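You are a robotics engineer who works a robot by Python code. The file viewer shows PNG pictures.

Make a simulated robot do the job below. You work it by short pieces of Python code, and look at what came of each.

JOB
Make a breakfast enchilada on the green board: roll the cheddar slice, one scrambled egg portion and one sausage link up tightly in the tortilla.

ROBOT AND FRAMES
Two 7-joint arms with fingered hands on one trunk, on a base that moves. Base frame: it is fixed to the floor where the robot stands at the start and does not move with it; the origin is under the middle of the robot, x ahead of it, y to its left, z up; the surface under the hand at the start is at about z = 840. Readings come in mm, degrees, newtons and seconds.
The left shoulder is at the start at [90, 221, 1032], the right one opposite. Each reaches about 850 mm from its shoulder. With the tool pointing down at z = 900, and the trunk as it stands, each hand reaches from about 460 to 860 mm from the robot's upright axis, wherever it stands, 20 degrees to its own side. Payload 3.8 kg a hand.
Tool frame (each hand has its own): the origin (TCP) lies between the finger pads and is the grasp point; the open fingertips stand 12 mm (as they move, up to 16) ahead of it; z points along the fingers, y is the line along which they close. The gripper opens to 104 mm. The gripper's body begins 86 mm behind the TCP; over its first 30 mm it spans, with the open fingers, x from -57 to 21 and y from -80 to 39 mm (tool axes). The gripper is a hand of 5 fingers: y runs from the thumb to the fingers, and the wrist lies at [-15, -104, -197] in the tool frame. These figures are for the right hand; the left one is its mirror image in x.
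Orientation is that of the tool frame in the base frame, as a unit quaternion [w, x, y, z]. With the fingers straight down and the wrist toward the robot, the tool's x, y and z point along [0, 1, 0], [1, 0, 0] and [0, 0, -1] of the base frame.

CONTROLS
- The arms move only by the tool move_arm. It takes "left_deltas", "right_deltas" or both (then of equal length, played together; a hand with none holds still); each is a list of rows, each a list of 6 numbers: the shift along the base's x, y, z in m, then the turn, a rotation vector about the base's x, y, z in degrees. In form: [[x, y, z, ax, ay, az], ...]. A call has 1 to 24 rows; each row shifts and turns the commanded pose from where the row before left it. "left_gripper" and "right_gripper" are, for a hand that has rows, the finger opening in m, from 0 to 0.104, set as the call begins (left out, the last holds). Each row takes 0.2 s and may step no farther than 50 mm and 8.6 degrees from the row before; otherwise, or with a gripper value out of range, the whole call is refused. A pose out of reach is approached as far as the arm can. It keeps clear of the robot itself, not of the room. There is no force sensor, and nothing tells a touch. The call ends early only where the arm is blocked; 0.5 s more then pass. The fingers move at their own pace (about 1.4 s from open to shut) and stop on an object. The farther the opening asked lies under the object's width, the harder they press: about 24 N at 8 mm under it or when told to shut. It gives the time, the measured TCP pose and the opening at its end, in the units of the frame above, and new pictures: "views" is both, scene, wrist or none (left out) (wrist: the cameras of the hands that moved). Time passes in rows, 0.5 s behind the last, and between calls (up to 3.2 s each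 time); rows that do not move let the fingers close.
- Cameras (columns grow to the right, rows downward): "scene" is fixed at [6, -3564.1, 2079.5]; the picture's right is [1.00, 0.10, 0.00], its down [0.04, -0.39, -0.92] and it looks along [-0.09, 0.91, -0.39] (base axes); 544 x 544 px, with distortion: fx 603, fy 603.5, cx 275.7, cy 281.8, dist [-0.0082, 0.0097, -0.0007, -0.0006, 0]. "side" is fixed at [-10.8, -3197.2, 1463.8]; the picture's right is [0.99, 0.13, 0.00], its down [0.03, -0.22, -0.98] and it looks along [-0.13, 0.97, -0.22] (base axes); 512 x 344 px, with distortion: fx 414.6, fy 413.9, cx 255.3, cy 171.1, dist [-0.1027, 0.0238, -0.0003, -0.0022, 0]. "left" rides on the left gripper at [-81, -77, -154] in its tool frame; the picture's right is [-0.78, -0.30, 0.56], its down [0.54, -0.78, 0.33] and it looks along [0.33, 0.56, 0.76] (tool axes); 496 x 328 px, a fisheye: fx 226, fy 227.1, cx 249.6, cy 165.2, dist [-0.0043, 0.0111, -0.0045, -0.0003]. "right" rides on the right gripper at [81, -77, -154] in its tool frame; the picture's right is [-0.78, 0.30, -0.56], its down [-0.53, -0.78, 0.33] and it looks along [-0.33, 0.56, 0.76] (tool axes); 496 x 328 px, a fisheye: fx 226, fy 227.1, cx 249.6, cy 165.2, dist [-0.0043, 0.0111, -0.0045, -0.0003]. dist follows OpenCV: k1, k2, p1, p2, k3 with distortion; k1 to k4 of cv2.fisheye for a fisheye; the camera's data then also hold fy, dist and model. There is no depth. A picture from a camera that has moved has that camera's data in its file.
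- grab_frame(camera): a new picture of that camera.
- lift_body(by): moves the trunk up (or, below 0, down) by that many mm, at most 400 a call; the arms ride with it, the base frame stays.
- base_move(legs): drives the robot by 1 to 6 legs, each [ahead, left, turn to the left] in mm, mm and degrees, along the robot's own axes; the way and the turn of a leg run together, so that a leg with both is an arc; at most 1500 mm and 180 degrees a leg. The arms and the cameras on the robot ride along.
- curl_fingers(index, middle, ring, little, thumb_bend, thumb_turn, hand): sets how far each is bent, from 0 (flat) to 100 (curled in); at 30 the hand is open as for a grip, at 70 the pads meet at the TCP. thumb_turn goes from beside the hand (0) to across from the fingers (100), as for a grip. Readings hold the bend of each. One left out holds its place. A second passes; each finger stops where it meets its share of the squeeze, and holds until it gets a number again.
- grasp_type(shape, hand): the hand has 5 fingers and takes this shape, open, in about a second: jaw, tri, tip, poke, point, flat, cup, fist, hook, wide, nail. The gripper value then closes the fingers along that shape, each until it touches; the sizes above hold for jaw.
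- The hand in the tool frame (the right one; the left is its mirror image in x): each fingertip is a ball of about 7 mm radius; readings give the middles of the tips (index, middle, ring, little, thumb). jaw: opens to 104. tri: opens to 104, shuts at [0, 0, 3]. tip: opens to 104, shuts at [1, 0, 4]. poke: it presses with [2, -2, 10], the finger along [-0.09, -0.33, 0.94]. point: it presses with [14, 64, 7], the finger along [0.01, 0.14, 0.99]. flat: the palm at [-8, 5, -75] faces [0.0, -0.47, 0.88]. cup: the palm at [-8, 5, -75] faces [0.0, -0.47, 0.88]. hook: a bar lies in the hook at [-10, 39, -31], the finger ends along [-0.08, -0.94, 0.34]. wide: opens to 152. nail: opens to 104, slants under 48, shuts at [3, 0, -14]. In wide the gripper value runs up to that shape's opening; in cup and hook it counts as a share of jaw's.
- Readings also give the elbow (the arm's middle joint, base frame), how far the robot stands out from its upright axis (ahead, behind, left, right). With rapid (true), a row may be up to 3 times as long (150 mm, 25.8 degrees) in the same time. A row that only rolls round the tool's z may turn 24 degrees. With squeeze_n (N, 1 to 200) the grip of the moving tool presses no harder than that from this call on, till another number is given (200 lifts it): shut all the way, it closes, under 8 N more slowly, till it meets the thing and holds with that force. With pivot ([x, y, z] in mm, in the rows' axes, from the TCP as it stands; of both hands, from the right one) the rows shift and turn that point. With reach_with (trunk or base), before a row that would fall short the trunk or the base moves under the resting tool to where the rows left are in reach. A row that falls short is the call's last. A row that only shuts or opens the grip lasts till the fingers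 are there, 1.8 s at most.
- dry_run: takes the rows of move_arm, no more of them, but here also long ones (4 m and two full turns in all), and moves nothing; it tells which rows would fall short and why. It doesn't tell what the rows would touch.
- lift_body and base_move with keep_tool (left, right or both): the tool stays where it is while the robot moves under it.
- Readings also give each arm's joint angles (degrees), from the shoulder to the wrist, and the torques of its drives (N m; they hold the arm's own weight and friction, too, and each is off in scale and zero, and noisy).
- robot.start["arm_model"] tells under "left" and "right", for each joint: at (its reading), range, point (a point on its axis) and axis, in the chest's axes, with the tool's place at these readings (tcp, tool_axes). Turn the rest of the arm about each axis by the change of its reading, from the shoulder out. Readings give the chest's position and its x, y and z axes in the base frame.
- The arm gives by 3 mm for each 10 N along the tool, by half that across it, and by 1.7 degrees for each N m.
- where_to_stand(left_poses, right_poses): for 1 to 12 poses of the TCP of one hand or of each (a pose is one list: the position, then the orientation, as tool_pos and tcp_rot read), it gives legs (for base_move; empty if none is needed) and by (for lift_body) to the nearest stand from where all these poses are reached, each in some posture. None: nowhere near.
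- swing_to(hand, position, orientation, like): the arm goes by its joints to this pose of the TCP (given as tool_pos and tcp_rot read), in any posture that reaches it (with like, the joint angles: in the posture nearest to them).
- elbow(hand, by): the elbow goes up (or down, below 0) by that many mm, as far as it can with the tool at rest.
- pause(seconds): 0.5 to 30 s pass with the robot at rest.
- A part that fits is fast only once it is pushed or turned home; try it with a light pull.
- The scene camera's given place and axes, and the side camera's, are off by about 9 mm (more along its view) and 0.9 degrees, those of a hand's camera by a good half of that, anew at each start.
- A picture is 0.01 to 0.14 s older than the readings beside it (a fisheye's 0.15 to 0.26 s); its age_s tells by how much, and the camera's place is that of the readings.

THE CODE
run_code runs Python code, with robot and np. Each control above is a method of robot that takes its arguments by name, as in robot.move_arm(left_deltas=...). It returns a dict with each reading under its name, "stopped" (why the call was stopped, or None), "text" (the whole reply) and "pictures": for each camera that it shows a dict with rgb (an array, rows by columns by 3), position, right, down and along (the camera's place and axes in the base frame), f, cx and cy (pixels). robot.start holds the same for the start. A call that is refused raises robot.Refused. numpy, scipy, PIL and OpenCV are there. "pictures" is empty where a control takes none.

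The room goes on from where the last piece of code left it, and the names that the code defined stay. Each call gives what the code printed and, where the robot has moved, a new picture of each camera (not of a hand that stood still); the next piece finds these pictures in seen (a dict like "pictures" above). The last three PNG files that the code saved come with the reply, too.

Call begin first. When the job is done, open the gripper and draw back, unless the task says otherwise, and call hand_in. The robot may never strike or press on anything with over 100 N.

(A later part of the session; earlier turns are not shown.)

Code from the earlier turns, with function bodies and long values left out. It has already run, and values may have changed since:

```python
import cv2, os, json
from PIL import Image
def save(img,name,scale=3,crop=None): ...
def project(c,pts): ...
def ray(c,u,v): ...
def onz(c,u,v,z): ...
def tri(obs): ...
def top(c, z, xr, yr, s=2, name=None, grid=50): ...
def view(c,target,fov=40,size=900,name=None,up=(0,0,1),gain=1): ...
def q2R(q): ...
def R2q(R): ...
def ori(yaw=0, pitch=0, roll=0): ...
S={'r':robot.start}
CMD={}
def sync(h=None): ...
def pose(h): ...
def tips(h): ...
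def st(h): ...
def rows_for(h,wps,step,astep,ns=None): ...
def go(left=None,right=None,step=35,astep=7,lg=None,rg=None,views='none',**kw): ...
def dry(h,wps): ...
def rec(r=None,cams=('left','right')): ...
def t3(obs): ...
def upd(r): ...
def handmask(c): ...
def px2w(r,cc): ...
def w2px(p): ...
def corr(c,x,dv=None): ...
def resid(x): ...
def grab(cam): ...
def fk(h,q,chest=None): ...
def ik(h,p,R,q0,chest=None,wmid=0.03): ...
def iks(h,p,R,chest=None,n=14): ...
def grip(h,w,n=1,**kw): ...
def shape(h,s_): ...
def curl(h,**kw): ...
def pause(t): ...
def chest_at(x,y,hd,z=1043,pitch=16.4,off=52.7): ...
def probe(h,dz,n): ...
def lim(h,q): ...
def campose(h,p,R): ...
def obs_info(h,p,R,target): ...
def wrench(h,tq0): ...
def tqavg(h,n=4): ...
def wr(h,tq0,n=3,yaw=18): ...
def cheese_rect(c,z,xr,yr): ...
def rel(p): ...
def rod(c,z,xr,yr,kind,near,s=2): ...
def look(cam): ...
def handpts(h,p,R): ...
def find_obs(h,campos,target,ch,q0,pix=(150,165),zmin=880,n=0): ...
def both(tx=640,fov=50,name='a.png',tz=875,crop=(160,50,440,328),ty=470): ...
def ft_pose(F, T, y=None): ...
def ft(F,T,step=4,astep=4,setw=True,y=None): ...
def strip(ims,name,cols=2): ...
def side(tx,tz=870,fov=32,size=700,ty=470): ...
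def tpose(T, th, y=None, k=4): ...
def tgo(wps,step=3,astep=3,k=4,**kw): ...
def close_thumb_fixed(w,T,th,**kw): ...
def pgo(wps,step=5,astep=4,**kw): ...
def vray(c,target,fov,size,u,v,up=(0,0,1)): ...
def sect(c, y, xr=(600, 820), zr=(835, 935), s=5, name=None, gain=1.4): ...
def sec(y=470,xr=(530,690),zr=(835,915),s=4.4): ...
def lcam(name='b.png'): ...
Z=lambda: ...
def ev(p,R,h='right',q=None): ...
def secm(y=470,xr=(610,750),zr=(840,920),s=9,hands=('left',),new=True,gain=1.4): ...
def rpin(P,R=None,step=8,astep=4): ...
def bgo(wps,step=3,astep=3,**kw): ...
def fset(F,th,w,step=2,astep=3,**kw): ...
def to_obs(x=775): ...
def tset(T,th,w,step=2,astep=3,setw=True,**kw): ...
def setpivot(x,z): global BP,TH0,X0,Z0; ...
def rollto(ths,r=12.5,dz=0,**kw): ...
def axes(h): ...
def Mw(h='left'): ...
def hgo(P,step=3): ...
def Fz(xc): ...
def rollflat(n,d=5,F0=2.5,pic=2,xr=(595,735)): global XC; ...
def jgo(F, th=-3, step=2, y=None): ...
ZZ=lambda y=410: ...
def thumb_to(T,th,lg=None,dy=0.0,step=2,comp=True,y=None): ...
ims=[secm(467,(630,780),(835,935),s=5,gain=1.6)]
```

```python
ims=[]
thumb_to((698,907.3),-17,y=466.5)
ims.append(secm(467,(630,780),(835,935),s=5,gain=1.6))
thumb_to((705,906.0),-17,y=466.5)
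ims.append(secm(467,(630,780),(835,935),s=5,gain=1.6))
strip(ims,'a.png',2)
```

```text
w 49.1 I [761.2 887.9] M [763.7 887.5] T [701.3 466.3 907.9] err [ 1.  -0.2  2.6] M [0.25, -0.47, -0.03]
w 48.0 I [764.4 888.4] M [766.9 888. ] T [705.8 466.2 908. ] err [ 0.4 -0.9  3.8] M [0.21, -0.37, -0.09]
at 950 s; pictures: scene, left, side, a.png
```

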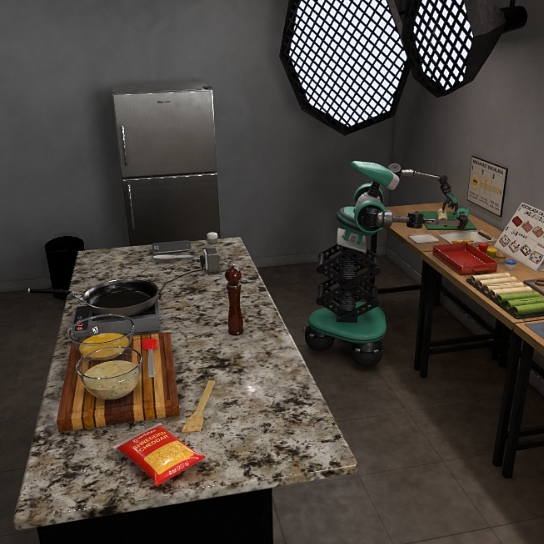

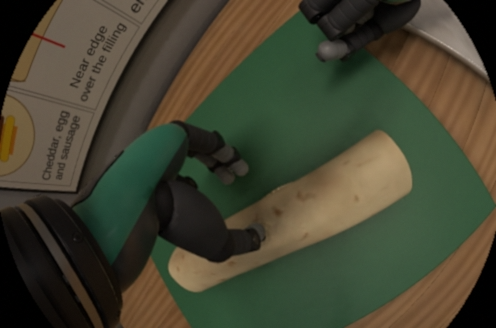

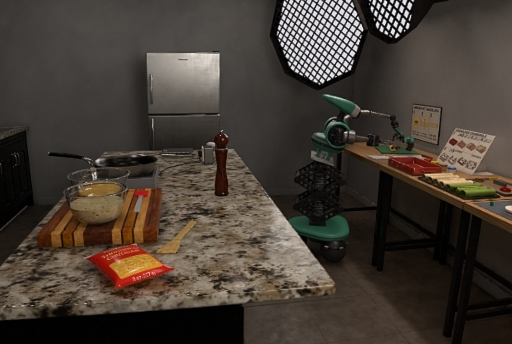

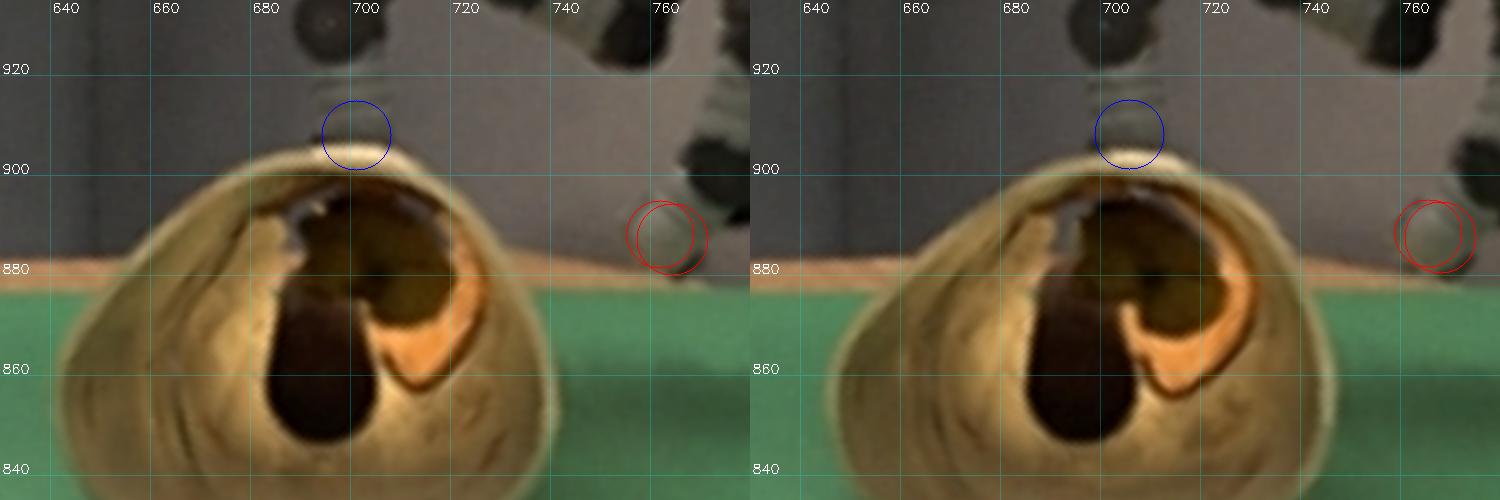

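```python
ims=[]
for P in [(714,906.3),(722,903.5)]:
    thumb_to(P,-15,y=466)
    ims.append(secm(467,(640,790),(835,935),s=5,gain=1.6))
strip(ims,'a.png',2)
```

```text
w 47.1 I [773.  889.7] M [775.6 889.3] T [714.1 464.6 907.6] err [ 0.1 -0.6  2.3] M [0.17, -0.37, -0.08]
w 46.4 I [780.9 887.3] M [783.4 886.9] T [723.4 465.4 904.6] err [ 0.3 -1.3  2.6] M [0.32, -0.39, -0.06]
at 955 s; pictures: scene, left, side, a.png
```

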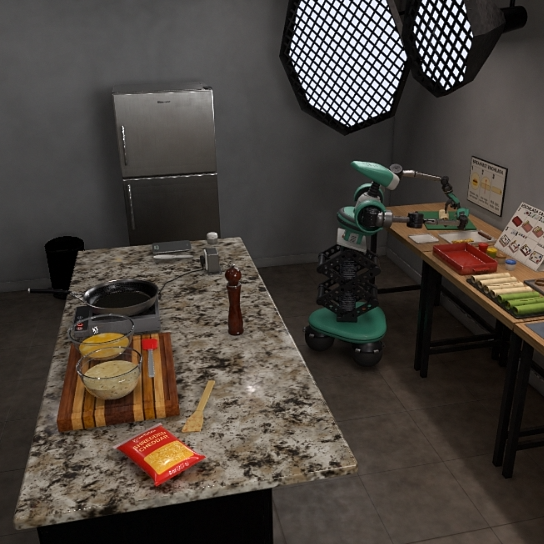

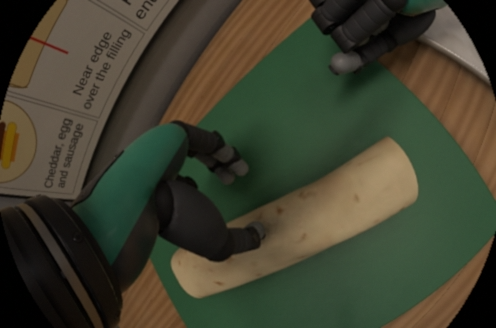

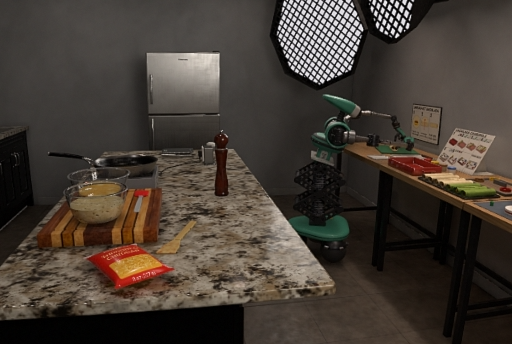

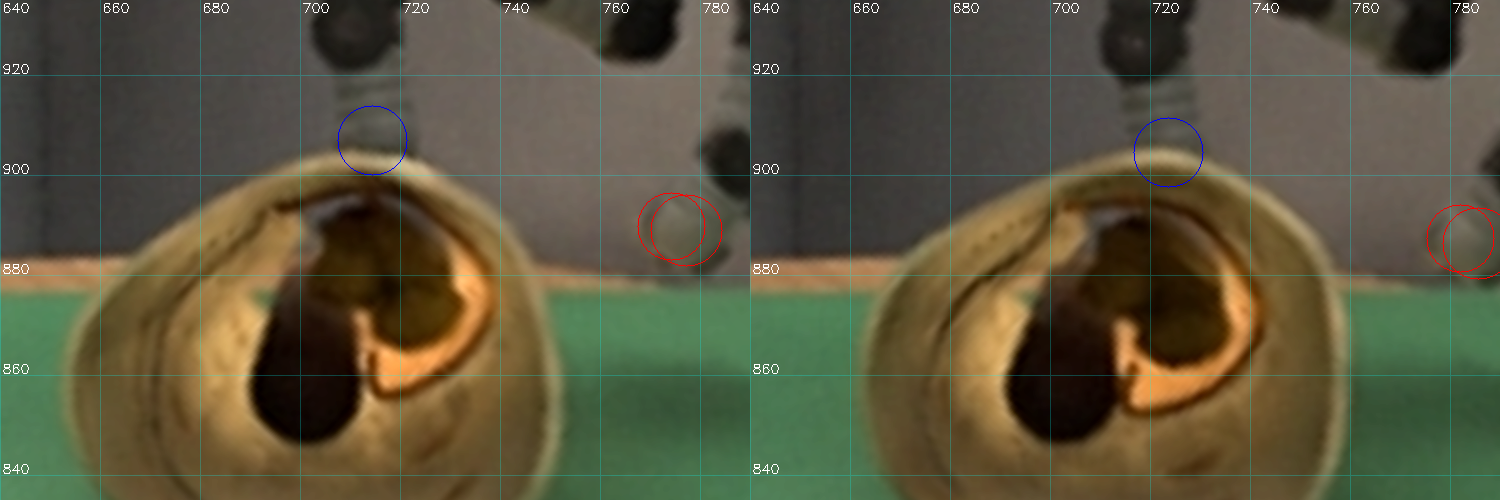

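```python
ims=[]
for P in [(730,901),(737,897.5)]:
    thumb_to(P,-13,y=465)
    ims.append(secm(467,(650,800),(835,935),s=5,gain=1.6))
strip(ims,'a.png',2)
cl=grab('left'); Image.fromarray(cv2.resize(np.array(cl['rgb']),None,fx=2,fy=2,interpolation=cv2.INTER_CUBIC)).save('b.png')
```

```text
w 46.4 I [787.5 885.7] M [790.  885.5] T [729.4 465.9 901. ] err [-0.2 -0.4  1.4] M [0.18, -0.48, -0.02]
w 47.2 I [795.9 881.7] M [798.4 881.5] T [736.6 463.9 897.8] err [-0.5 -1.5  1.6] M [0.22, -0.66, 0.01]
at 959 s; pictures: scene, left, side, a.png, b.png
```

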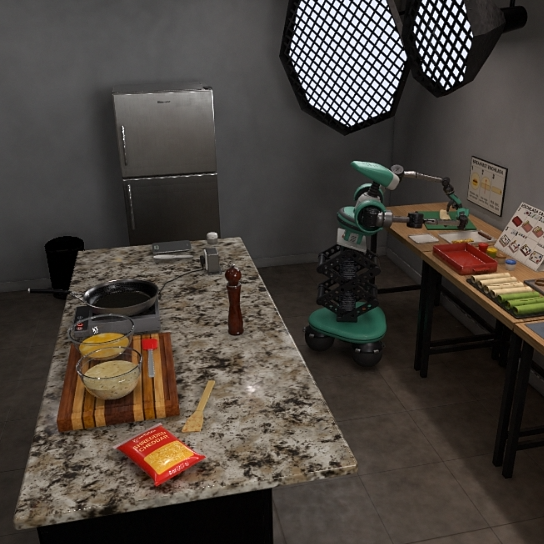

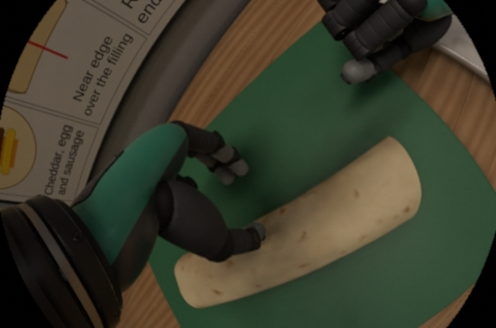

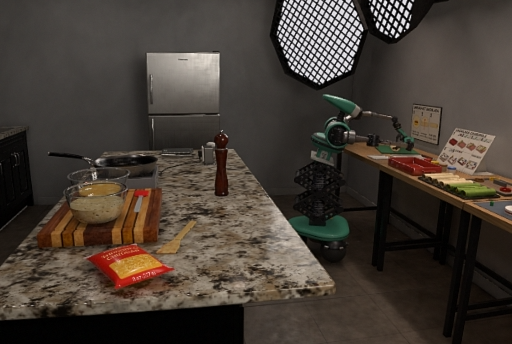

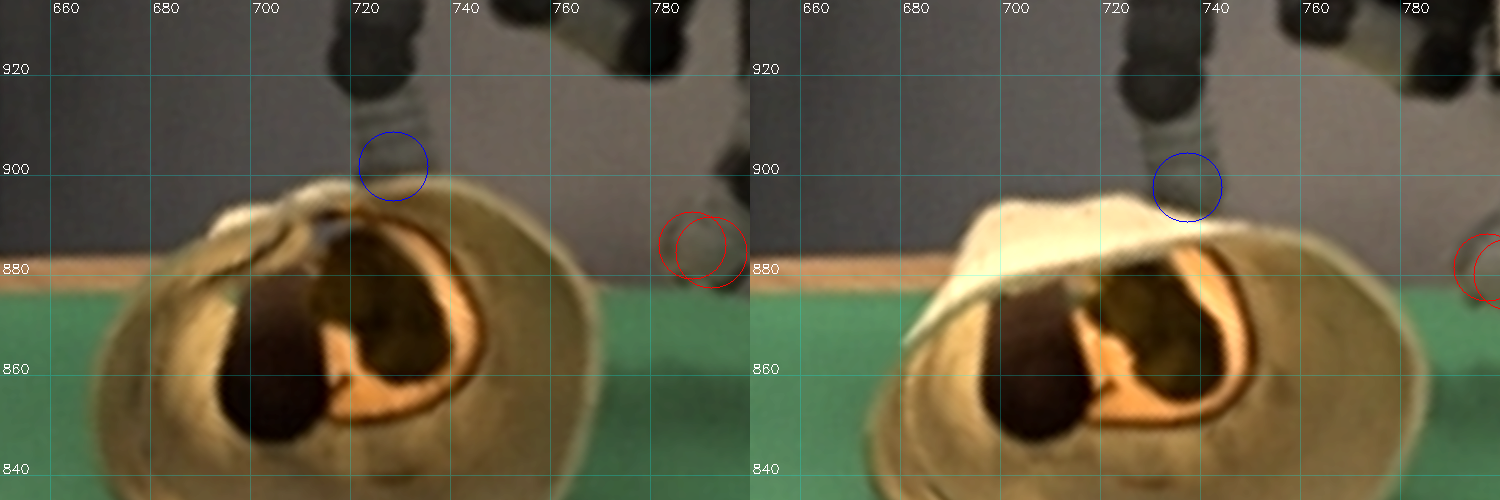

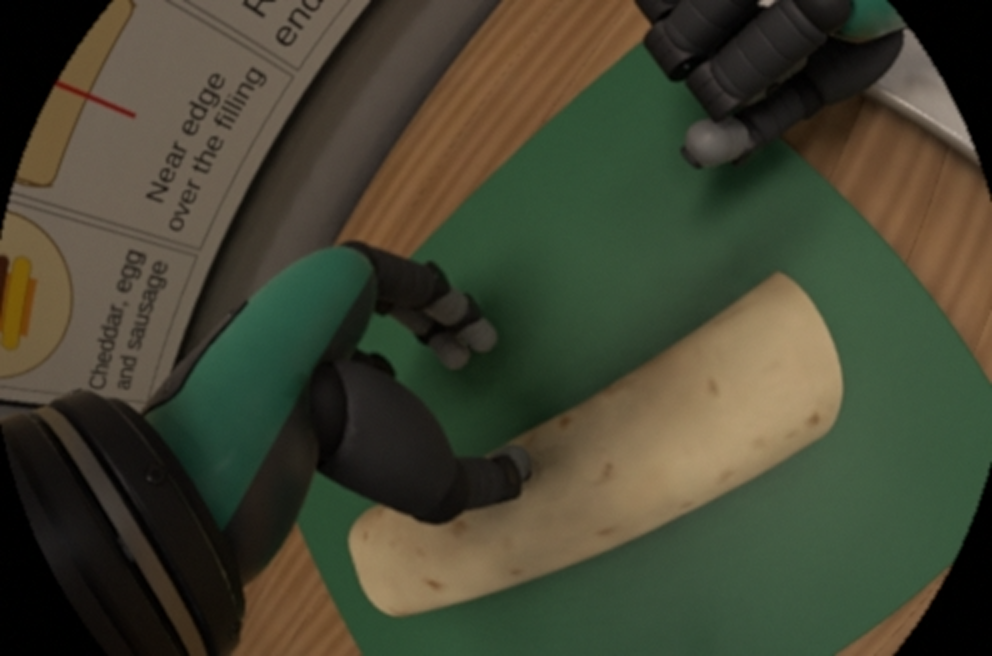

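```python
ims=[]
thumb_to((739,903),-13,y=465)
ims.append(secm(467,(650,800),(835,935),s=5,gain=1.6))
thumb_to((739,925),-13,y=465,step=5)
pause(2)
ims.append(secm(467,(650,800),(835,935),s=5,gain=1.6))
strip(ims,'a.png',2)
cl=grab('left'); print(cl['position'])
top(cl,872,(640,800),(320,640),s=3,name='b.png',grid=20)
```

```text
w 47.3 I [800.2 886.8] M [802.7 886.6] T [742.  465.7 902. ] err [ 1.6 -1.1  1.1] M [0.09, -0.51, -0.08]
w 47.3 I [796.3 909.6] M [798.9 909.4] T [738.1 466.6 924.5] err [0.6 0.6 0.5] M [0.08, -0.47, -0.08]
[ 715.   383.8 1087.1]
at 965 s; pictures: scene, left, side, a.png, b.png
```

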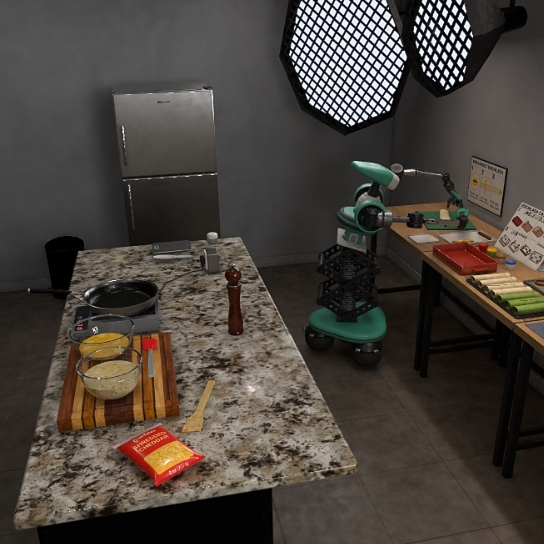

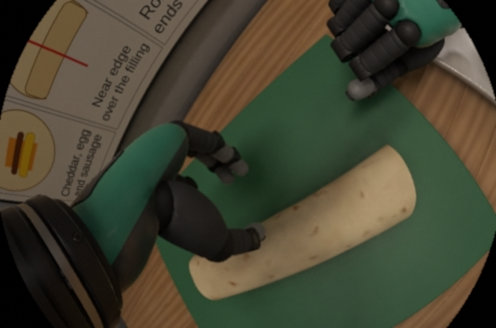

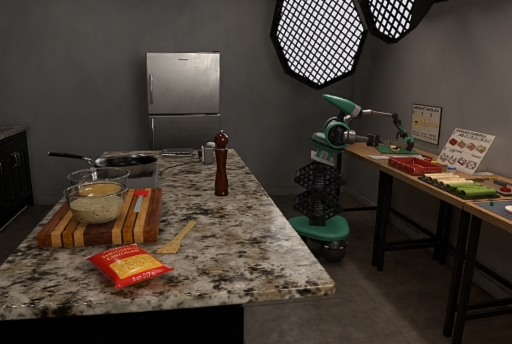

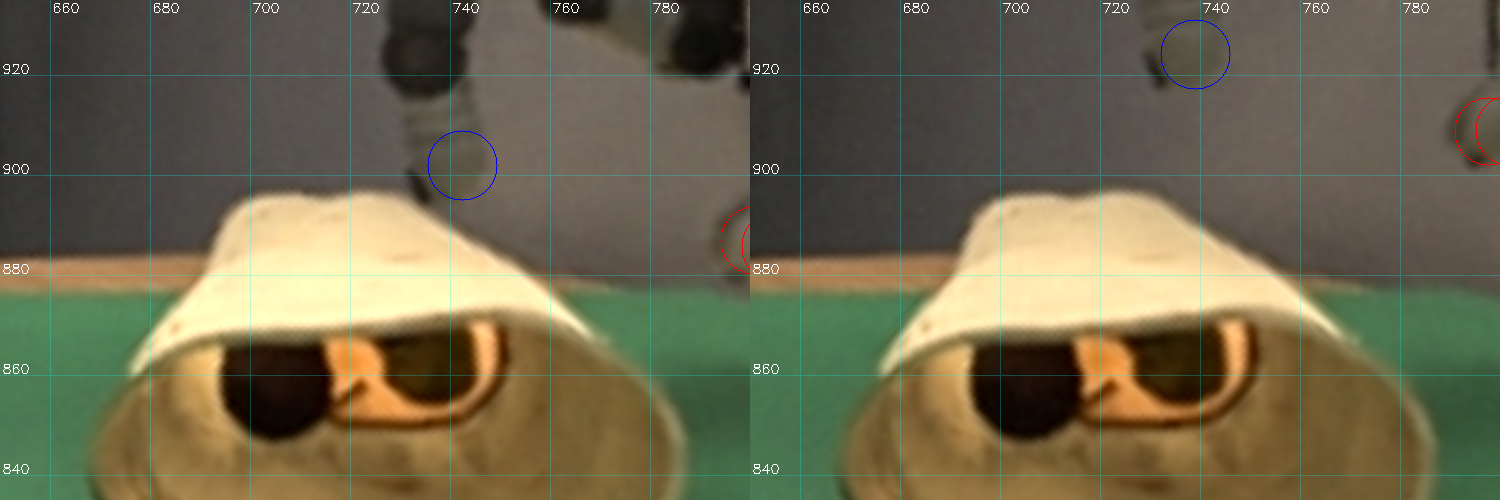

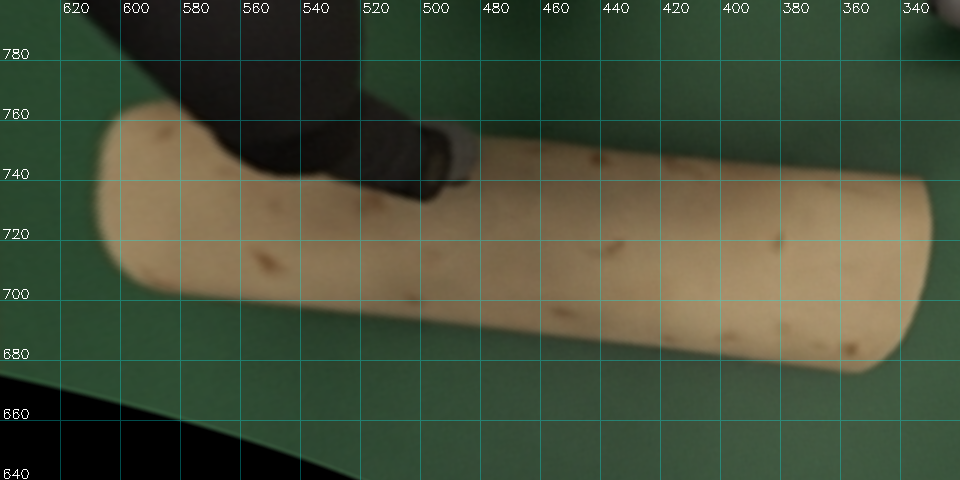

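```python
p,R=CMD['left']
go(left=(p+np.array([0,40,60]),R),step=15)
pause(1)
cl=grab('left'); print(cl['position'])
Image.fromarray(cv2.resize(np.array(cl['rgb']),None,fx=2,fy=2,interpolation=cv2.INTER_CUBIC)).save('a.png')
top(cl,868,(640,800),(300,660),s=3,name='b.png',grid=20)
top(cl,845,(520,920),(0,700),s=1.5,name='c.png',grid=50)
```

```text
[ 714.   424.4 1147. ]
at 967 s; pictures: scene, left, side, a.png, b.png, c.png
```

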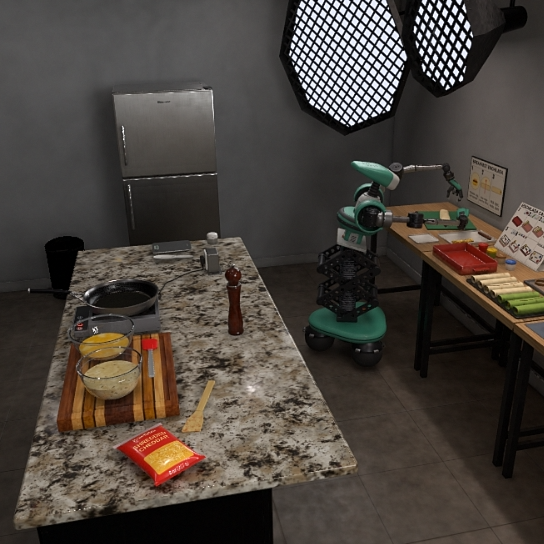

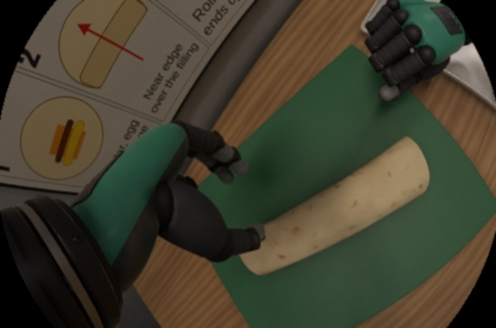

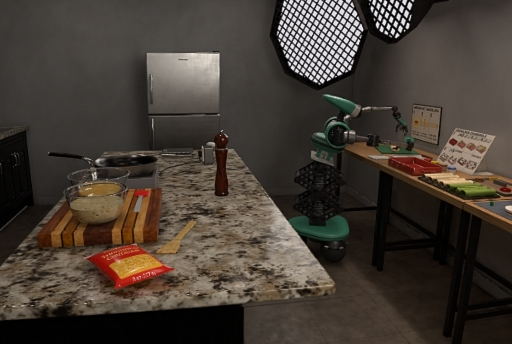

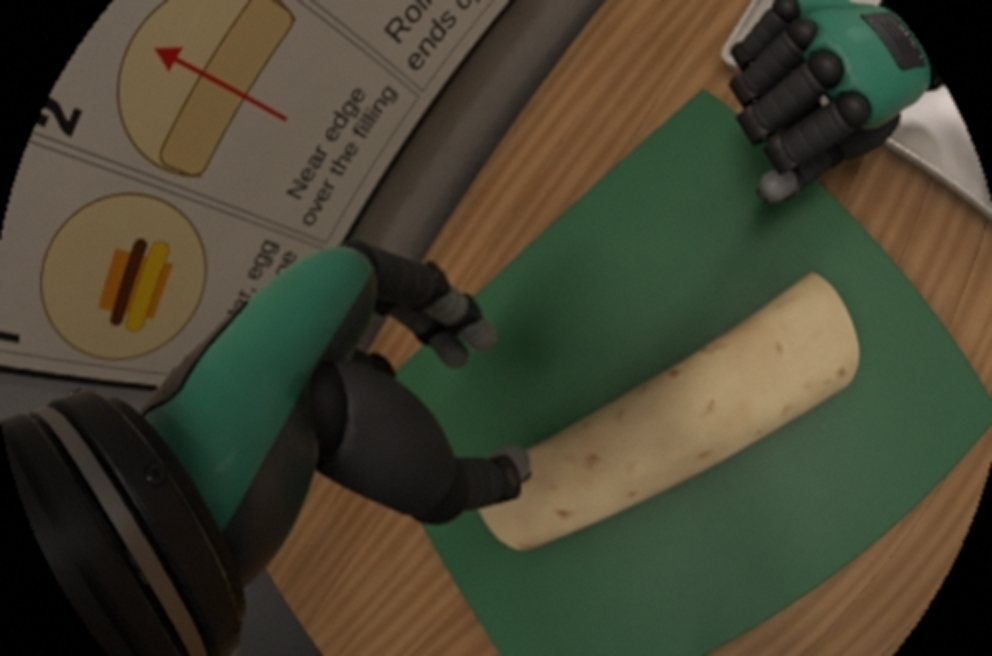

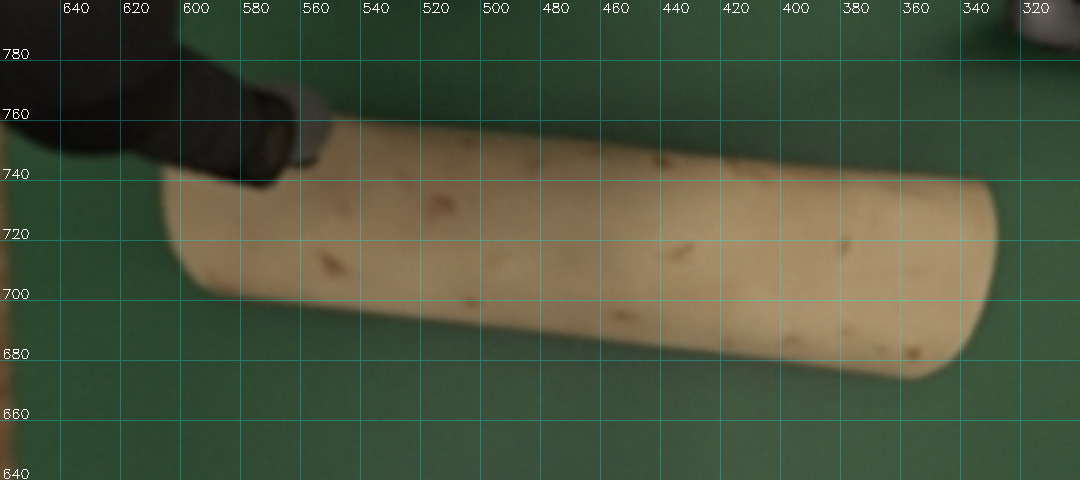

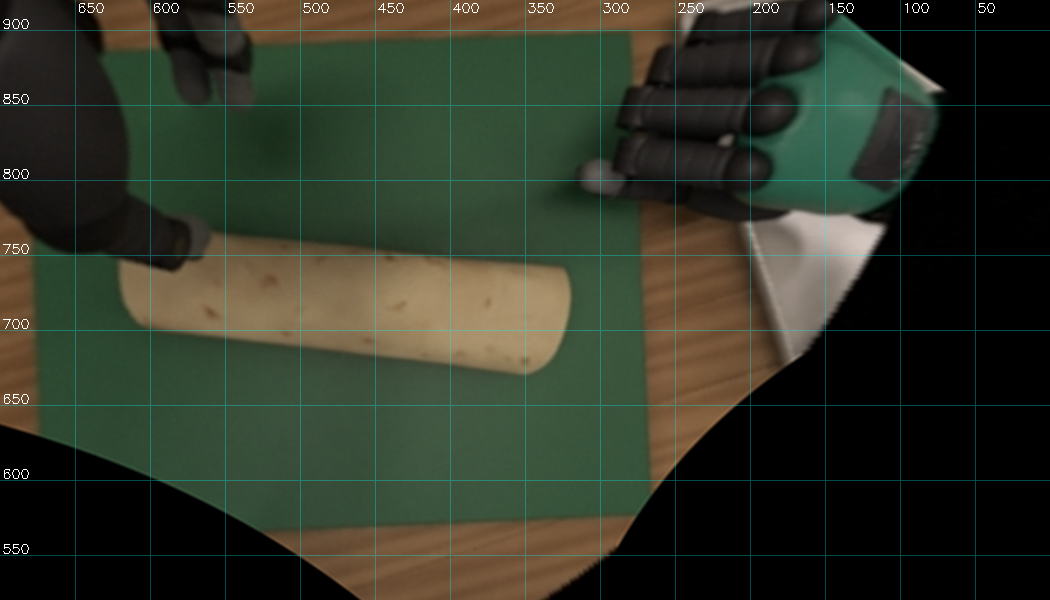

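```python
import itertools
box=np.array(list(itertools.product([-58,28],[-52,41],[-129,-12])),float)
for p,o in [((802,335,906),(78,55,-15)),((800,335,904),(78,55,-28)),((795,345,906),(80,55,-32)),((790,350,905),(78,52,-35))]:
    R=ori(*o); p=np.array(p,float)
    print(o,'cam',np.round(p+R.apply([81,-77,-154])),'wrist',np.round(p+R.apply([-15,-104,-197])),'low',np.round((p+R.apply(box))[:,2].min()))
    dry('right',(p,R))
```

```text
(78, 55, -15) cam [684. 186. 909.] wrist [763. 117. 937.] low 864.0
every row is in reach
right fingertips at the last pose, as now bent (base frame): [[779.0, 287.0, 934.0], [794.0, 284.0, 936.0], [807.0, 276.0, 940.0], [816.0, 270.0, 946.0], [775.0, 335.0, 927.0]]
(78, 55, -28) cam [683. 186. 888.] wrist [754. 119. 936.] low 859.0
every row is in reach
right fingertips at the last pose, as now bent (base frame): [[772.0, 289.0, 928.0], [786.0, 286.0, 934.0], [797.0, 277.0, 941.0], [805.0, 272.0, 950.0], [770.0, 336.0, 919.0]]
(80, 55, -32) cam [685. 192. 884.] wrist [755. 128. 938.] low 861.0
every row is in reach
right fingertips at the last pose, as now bent (base frame): [[767.0, 298.0, 929.0], [780.0, 296.0, 936.0], [792.0, 288.0, 944.0], [799.0, 282.0, 953.0], [764.0, 345.0, 919.0]]
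(78, 52, -35) cam [671. 203. 887.] wrist [734. 138. 946.] low 861.0
every row is in reach
right fingertips at the last pose, as now bent (base frame): [[758.0, 306.0, 929.0], [771.0, 303.0, 936.0], [781.0, 295.0, 946.0], [788.0, 290.0, 955.0], [759.0, 352.0, 916.0]]
at 967 s; pictures: scene, side
```

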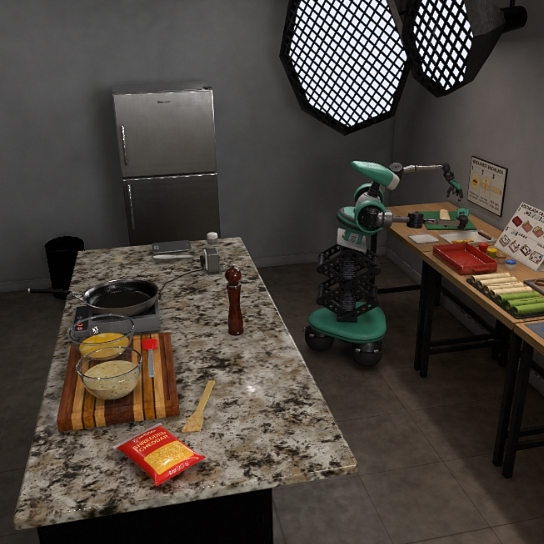

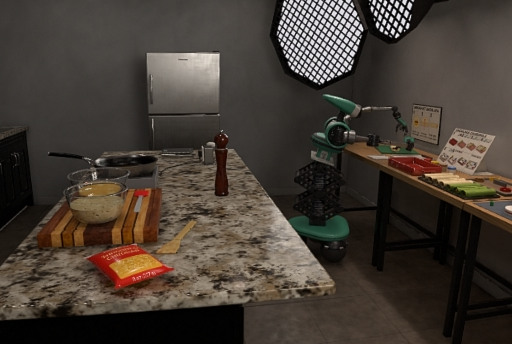

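```python
p=np.array([795,355,906.]); R=ori(83,55,-30)
print(np.round(p+R.apply([81,-77,-154])),np.round((p+R.apply(box))[:,2].min()))
r=dry('right',(p,R))
if 'every row' in r['text']:
    go(right=(p,R),step=6,astep=3); st('right'); print(S['r']['right_elbow'])
    im=secm(467,(660,790),(835,915),s=9,gain=1.8,hands=()); Image.fromarray(im).save('a.png'); print(S['cr']['position'])
```

```text
[692. 196. 887.] 861.0
right hand would fall short: row 1 (row 1: the arm is stretched; short by 16.0 mm and 12.0 degrees; the last pose is in reach with the trunk moved by -100.0 mm; with reach_with the robot looks for a place from which the rows are in reach)
right fingertips at the last pose, as now bent (base frame): [[770.0, 306.0, 930.0], [784.0, 305.0, 936.0], [796.0, 298.0, 944.0], [804.0, 292.0, 952.0], [764.0, 353.0, 920.0]]
at 967 s; pictures: scene, side
```

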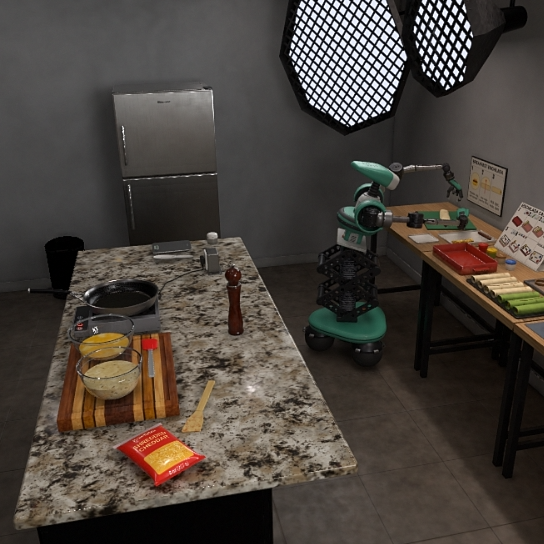

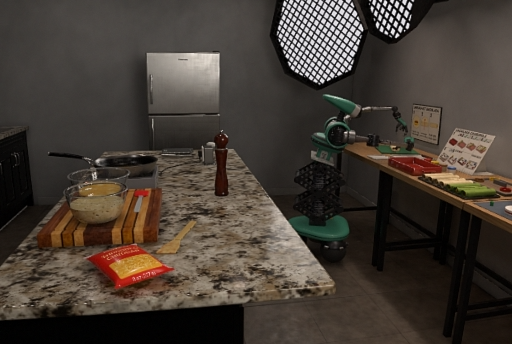

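```python
r=upd(robot.base_move(legs=[[28,15,0]])); print(r['text'][:120]); sync('left'); sync('right')
print(S['r']['chest position'], pose('right')[0])
p=np.array([795,355,906.]); R=ori(83,55,-30)
r=dry('right',(p,R))
if 'every row' in r['text']:
    go(right=(p,R),step=6,astep=3); st('right'); print(S['r']['right_elbow'])
    im=secm(467,(660,790),(835,915),s=9,gain=1.8,hands=()); Image.fromarray(im).save('a.png'); print(S['cr']['position'])
```

```text
time_s: 968.8
left_tool_pos: [788.7, 518.6, 982.5]
left_tcp_rot: [-0.085, 0.735, 0.669, -0.076]
left_grip_width: 47.3
le
[180.5, 139.1, 1043.1] [832.  349.5 906. ]
every row is in reach
right fingertips at the last pose, as now bent (base frame): [[771.0, 307.0, 929.0], [784.0, 306.0, 935.0], [796.0, 298.0, 943.0], [805.0, 293.0, 951.0], [765.0, 354.0, 919.0]]
right pos [794.8 355.3 905.5] err [-0.2  0.3 -0.5] rerr [ 0.1  0.1 -0.1] w 0.0 bend [100.0, 100.0, 100.0, 100.0, 86.0, 84.0]
[505.1, -61.4, 992.5]
[686.8 195.5 886.9]
at 971 s; pictures: scene, right, left, side, a.png
```

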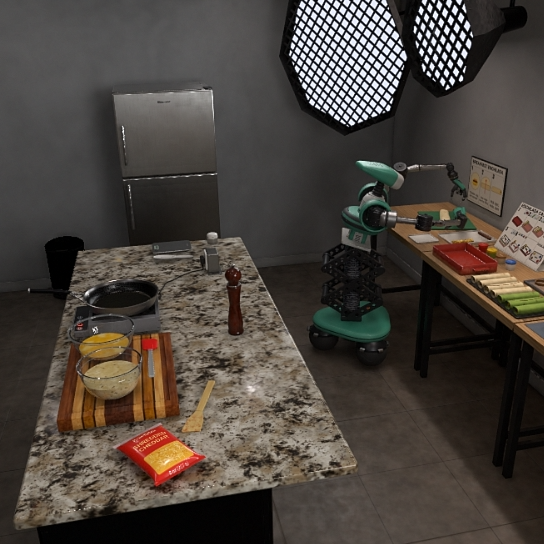

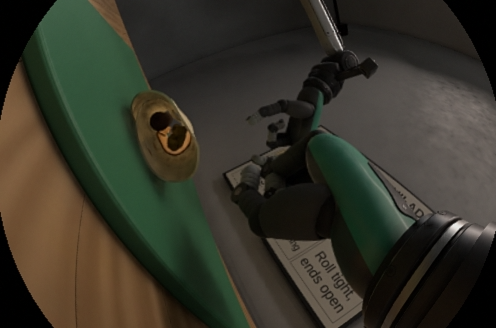

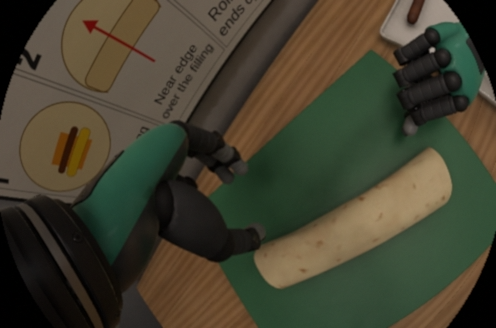

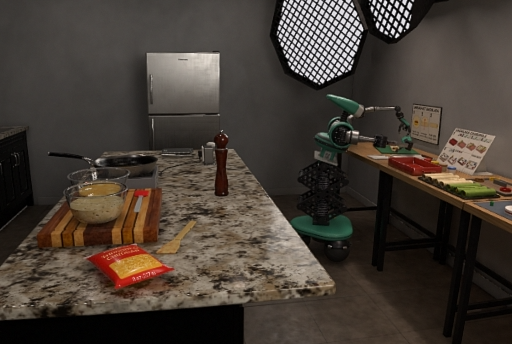

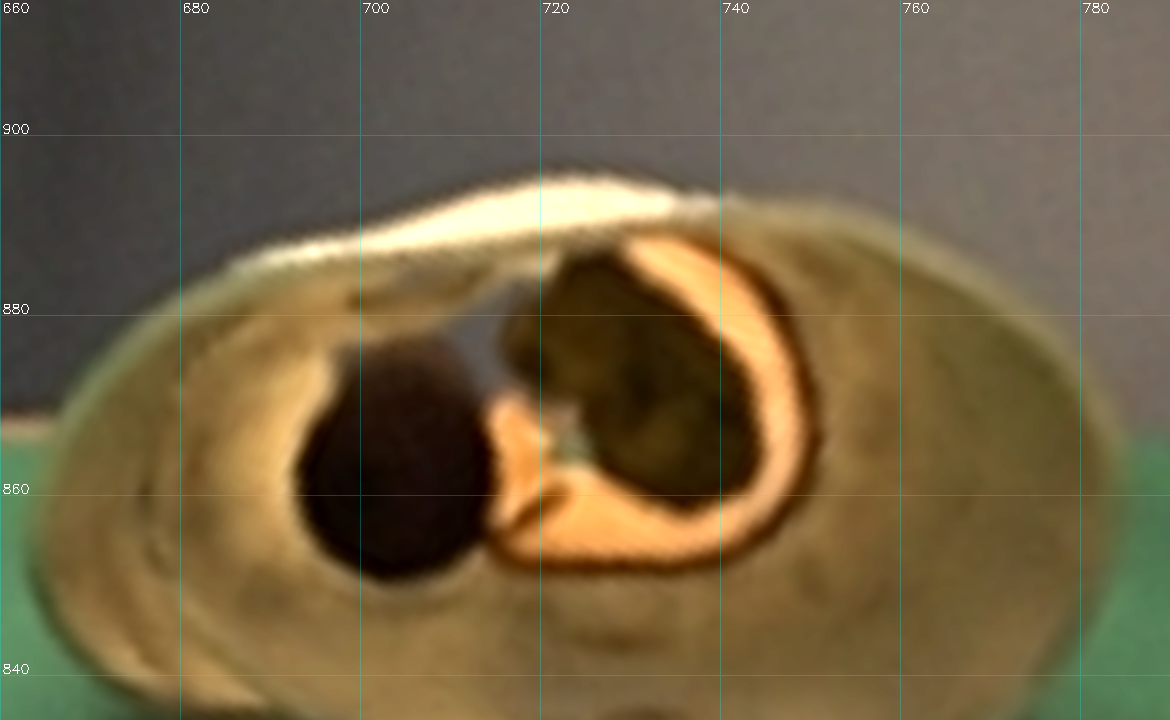

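```python
def width_profile(c,z=868):
    xr=(640,800); yr=(300,660); s=3
    im=top(c,z,xr,yr,s=s,grid=0).astype(float)
    m=(im[...,0]>im[...,1]*1.02)&(im[...,0]>55)
    out=[]
    for y in (360,400,440,480,520,560):
        col=m[:,int((yr[1]-y)*s)]; idx=np.where(col)[0]
        if len(idx): out.append((y,round(xr[1]-idx.max()/s,1),round(xr[1]-idx.min()/s,1),round((idx.max()-idx.min())/s,1)))
    return out
c0=grab('left'); a0=secm(467,(660,790),(835,915),s=6,gain=1.8,hands=())
print(width_profile(c0))
pause(15)
c1=grab('left'); a1=secm(467,(660,790),(835,915),s=6,gain=1.8,hands=())
print(width_profile(c1))
strip([a0,a1],'a.png',2)
top(c1,868,(640,800),(300,660),s=3,name='b.png',grid=20)
```

```text
[(360, np.float64(675.0), np.float64(742.7), np.float64(67.7)), (400, np.float64(680.3), np.float64(746.3), np.float64(66.0)), (440, np.float64(685.3), np.float64(750.3), np.float64(65.0)), (480, np.float64(690.0), np.float64(755.0), np.float64(65.0)), (520, np.float64(694.3), np.float64(759.0), np.float64(64.7)), (560, np.float64(698.7), np.float64(765.0), np.float64(66.3))]
[(360, np.float64(675.0), np.float64(743.0), np.float64(68.0)), (400, np.float64(680.3), np.float64(746.7), np.float64(66.3)), (440, np.float64(685.3), np.float64(750.3), np.float64(65.0)), (480, np.float64(690.0), np.float64(755.3), np.float64(65.3)), (520, np.float64(694.3), np.float64(758.7), np.float64(64.3)), (560, np.float64(699.0), np.float64(764.7), np.float64(65.7))]
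at 987 s; pictures: scene, side, a.png, b.png
```

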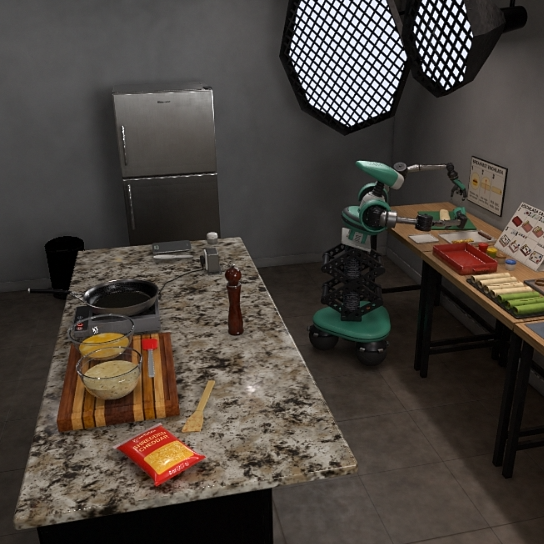

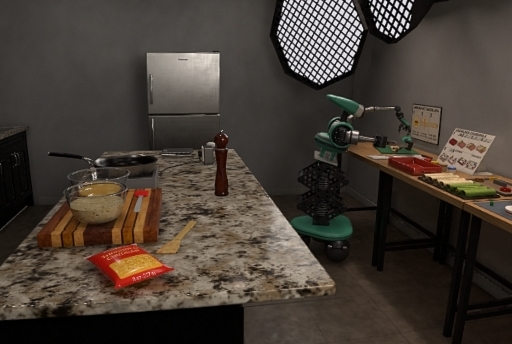

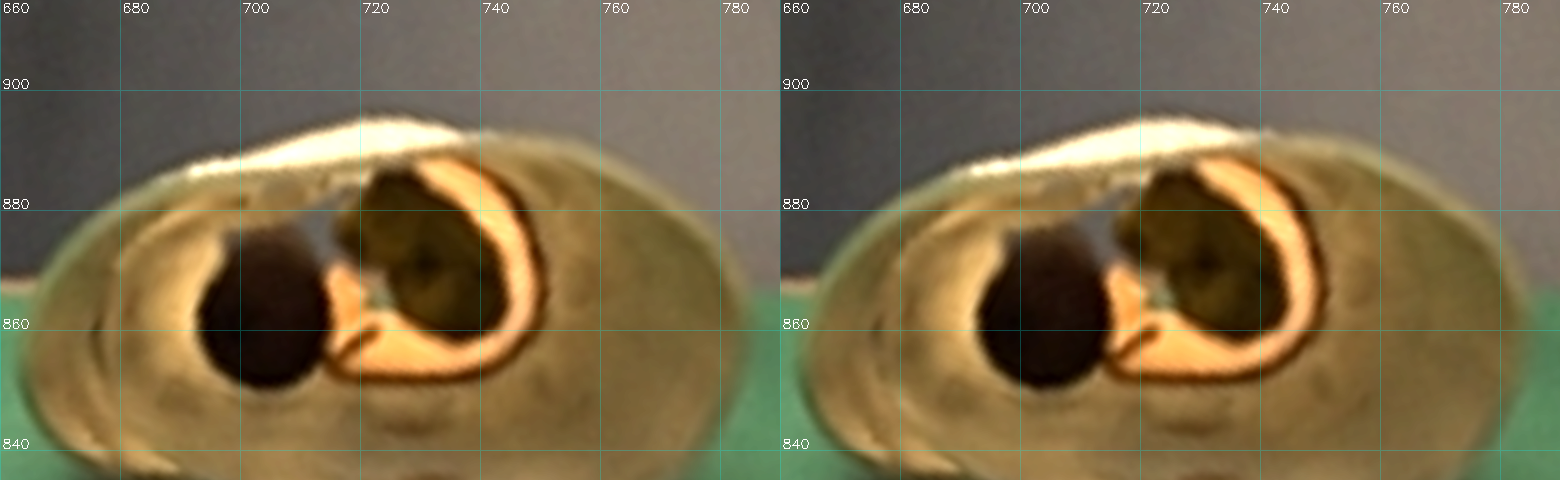

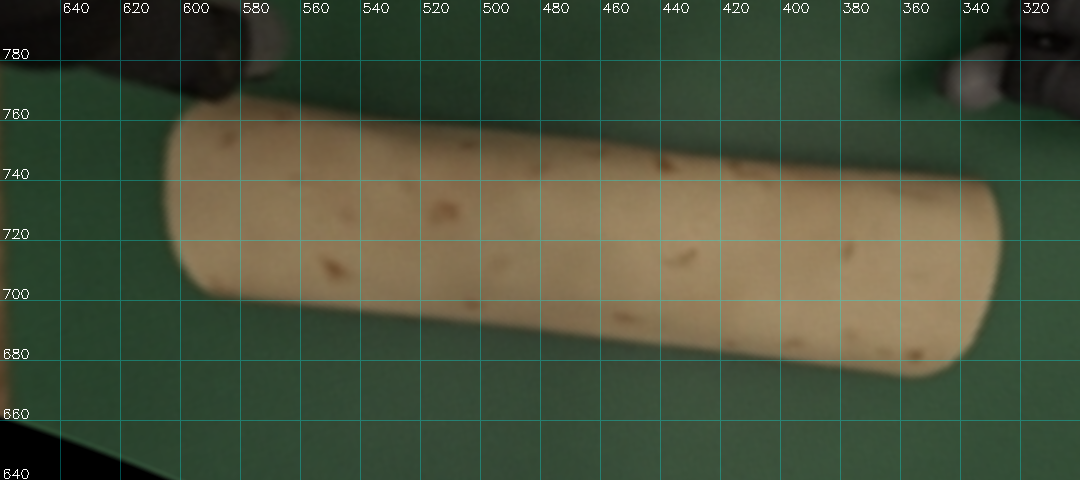

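```python
p,R=CMD['right']
go(right=(p+np.array([0,-15,70]),R),step=12)
print(S['r']['right_elbow'])
W=[(np.array([760,230,1010.]),ori(55,35,-10)),(np.array([720,80,1020.]),ori(20,10,0))]
r=dry('right',W)
if 'every row' in r['text']: go(right=W,step=25,astep=6)
st('right'); print(S['r']['right_elbow'])
p,R=CMD['left']
W=[(np.array([740,540,1020.]),ori(0,0))]
r=dry('left',W)
if 'every row' in r['text']: go(left=W,step=25,astep=6)
shape('left','jaw'); shape('right','jaw')
grip('left',104,squeeze_n=200); grip('right',104)
st('left'); st('right')
cl=grab('left'); cr=grab('right')
strip([cv2.resize(np.array(c['rgb']),None,fx=1.6,fy=1.6,interpolation=cv2.INTER_CUBIC) for c in (cl,cr)],'a.png',2)
```

```text
[509.6, -85.9, 1031.9]
every row is in reach
right fingertips at the last pose, as now bent (base frame): [[704.0, 80.0, 1077.0], [708.0, 66.0, 1076.0], [709.0, 50.0, 1080.0], [713.0, 39.0, 1085.0], [727.0, 104.0, 1043.0]]
right pos [ 720.3   80.5 1020.4] err [0.3 0.5 0.4] rerr [ 0.2 -0.2 -0. ] w 0.0 bend [100.0, 100.0, 100.0, 100.0, 86.0, 84.0]
[400.9, -243.3, 1190.1]
every row is in reach
left fingertips at the last pose, as now bent (base frame): [[779.0, 534.0, 1015.0], [779.0, 551.0, 1015.0], [735.0, 565.0, 1076.0], [733.0, 577.0, 1082.0], [717.0, 540.0, 1016.0]]
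left pos [ 741.   539.6 1019.2] err [ 1.  -0.4 -0.8] rerr [-0.  -0.  -0.1] w 95.3 bend [31.0, 30.0, 30.0, 32.0, 35.0, 97.0]
right pos [ 720.5   81.2 1020.1] err [0.5 1.2 0.1] rerr [ 0.  -0.3  0. ] w 103.6 bend [30.0, 30.0, 30.0, 31.0, 30.0, 97.0]
at 998 s; pictures: scene, right, left, side, a.png
```

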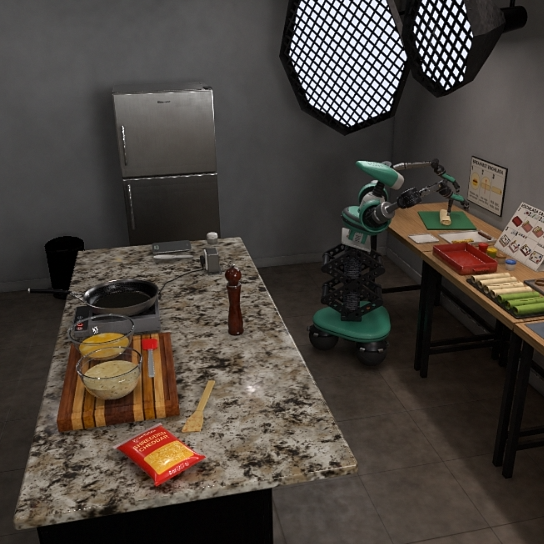

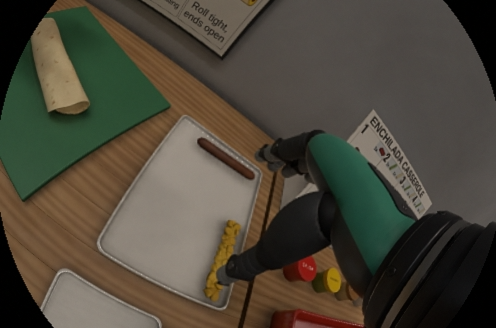

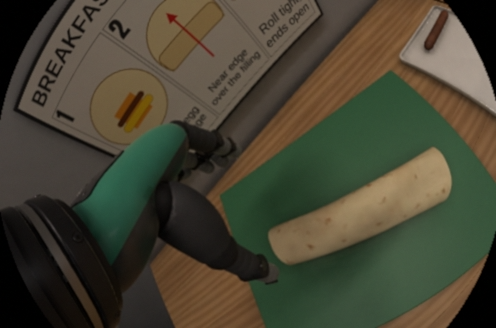

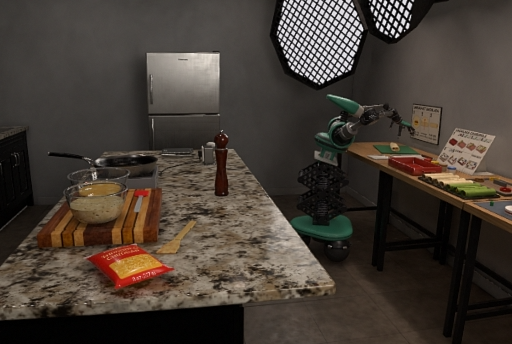

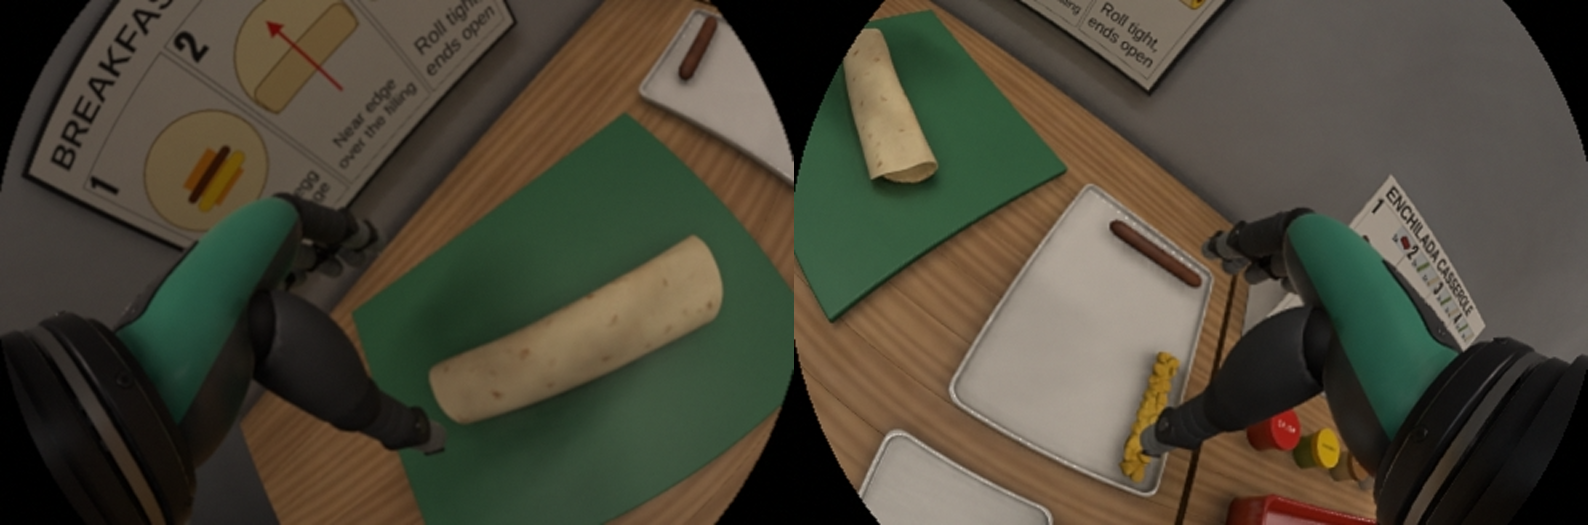

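```python
cr=grab('right')
now=top(cr,850,(450,950),(-150,350),s=1.4,grid=50)
r=upd(robot.base_move(legs=[[-130,0,0]])); print(r['stopped'])
P0=robot.start['pictures']; print(list(P0.keys()))
ims=[now]
try:
    ims.append(top(P0['right'],850,(450,950),(-150,350),s=1.4,grid=50))
except Exception as e: print(e)
strip(ims,'a.png',2)
cs=grab('scene')
A=np.array(P0['scene']['rgb'])[170:330,380:544]; B=np.array(cs['rgb'])[170:330,380:544]
strip([cv2.resize(x,None,fx=4.5,fy=4.5,interpolation=cv2.INTER_CUBIC) for x in (A,B)],'b.png',2)
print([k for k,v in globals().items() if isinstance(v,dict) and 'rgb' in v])
```

```text
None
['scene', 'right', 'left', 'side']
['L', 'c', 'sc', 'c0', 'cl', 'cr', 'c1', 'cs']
at 1004 s; pictures: scene, right, left, side, a.png, b.png
```

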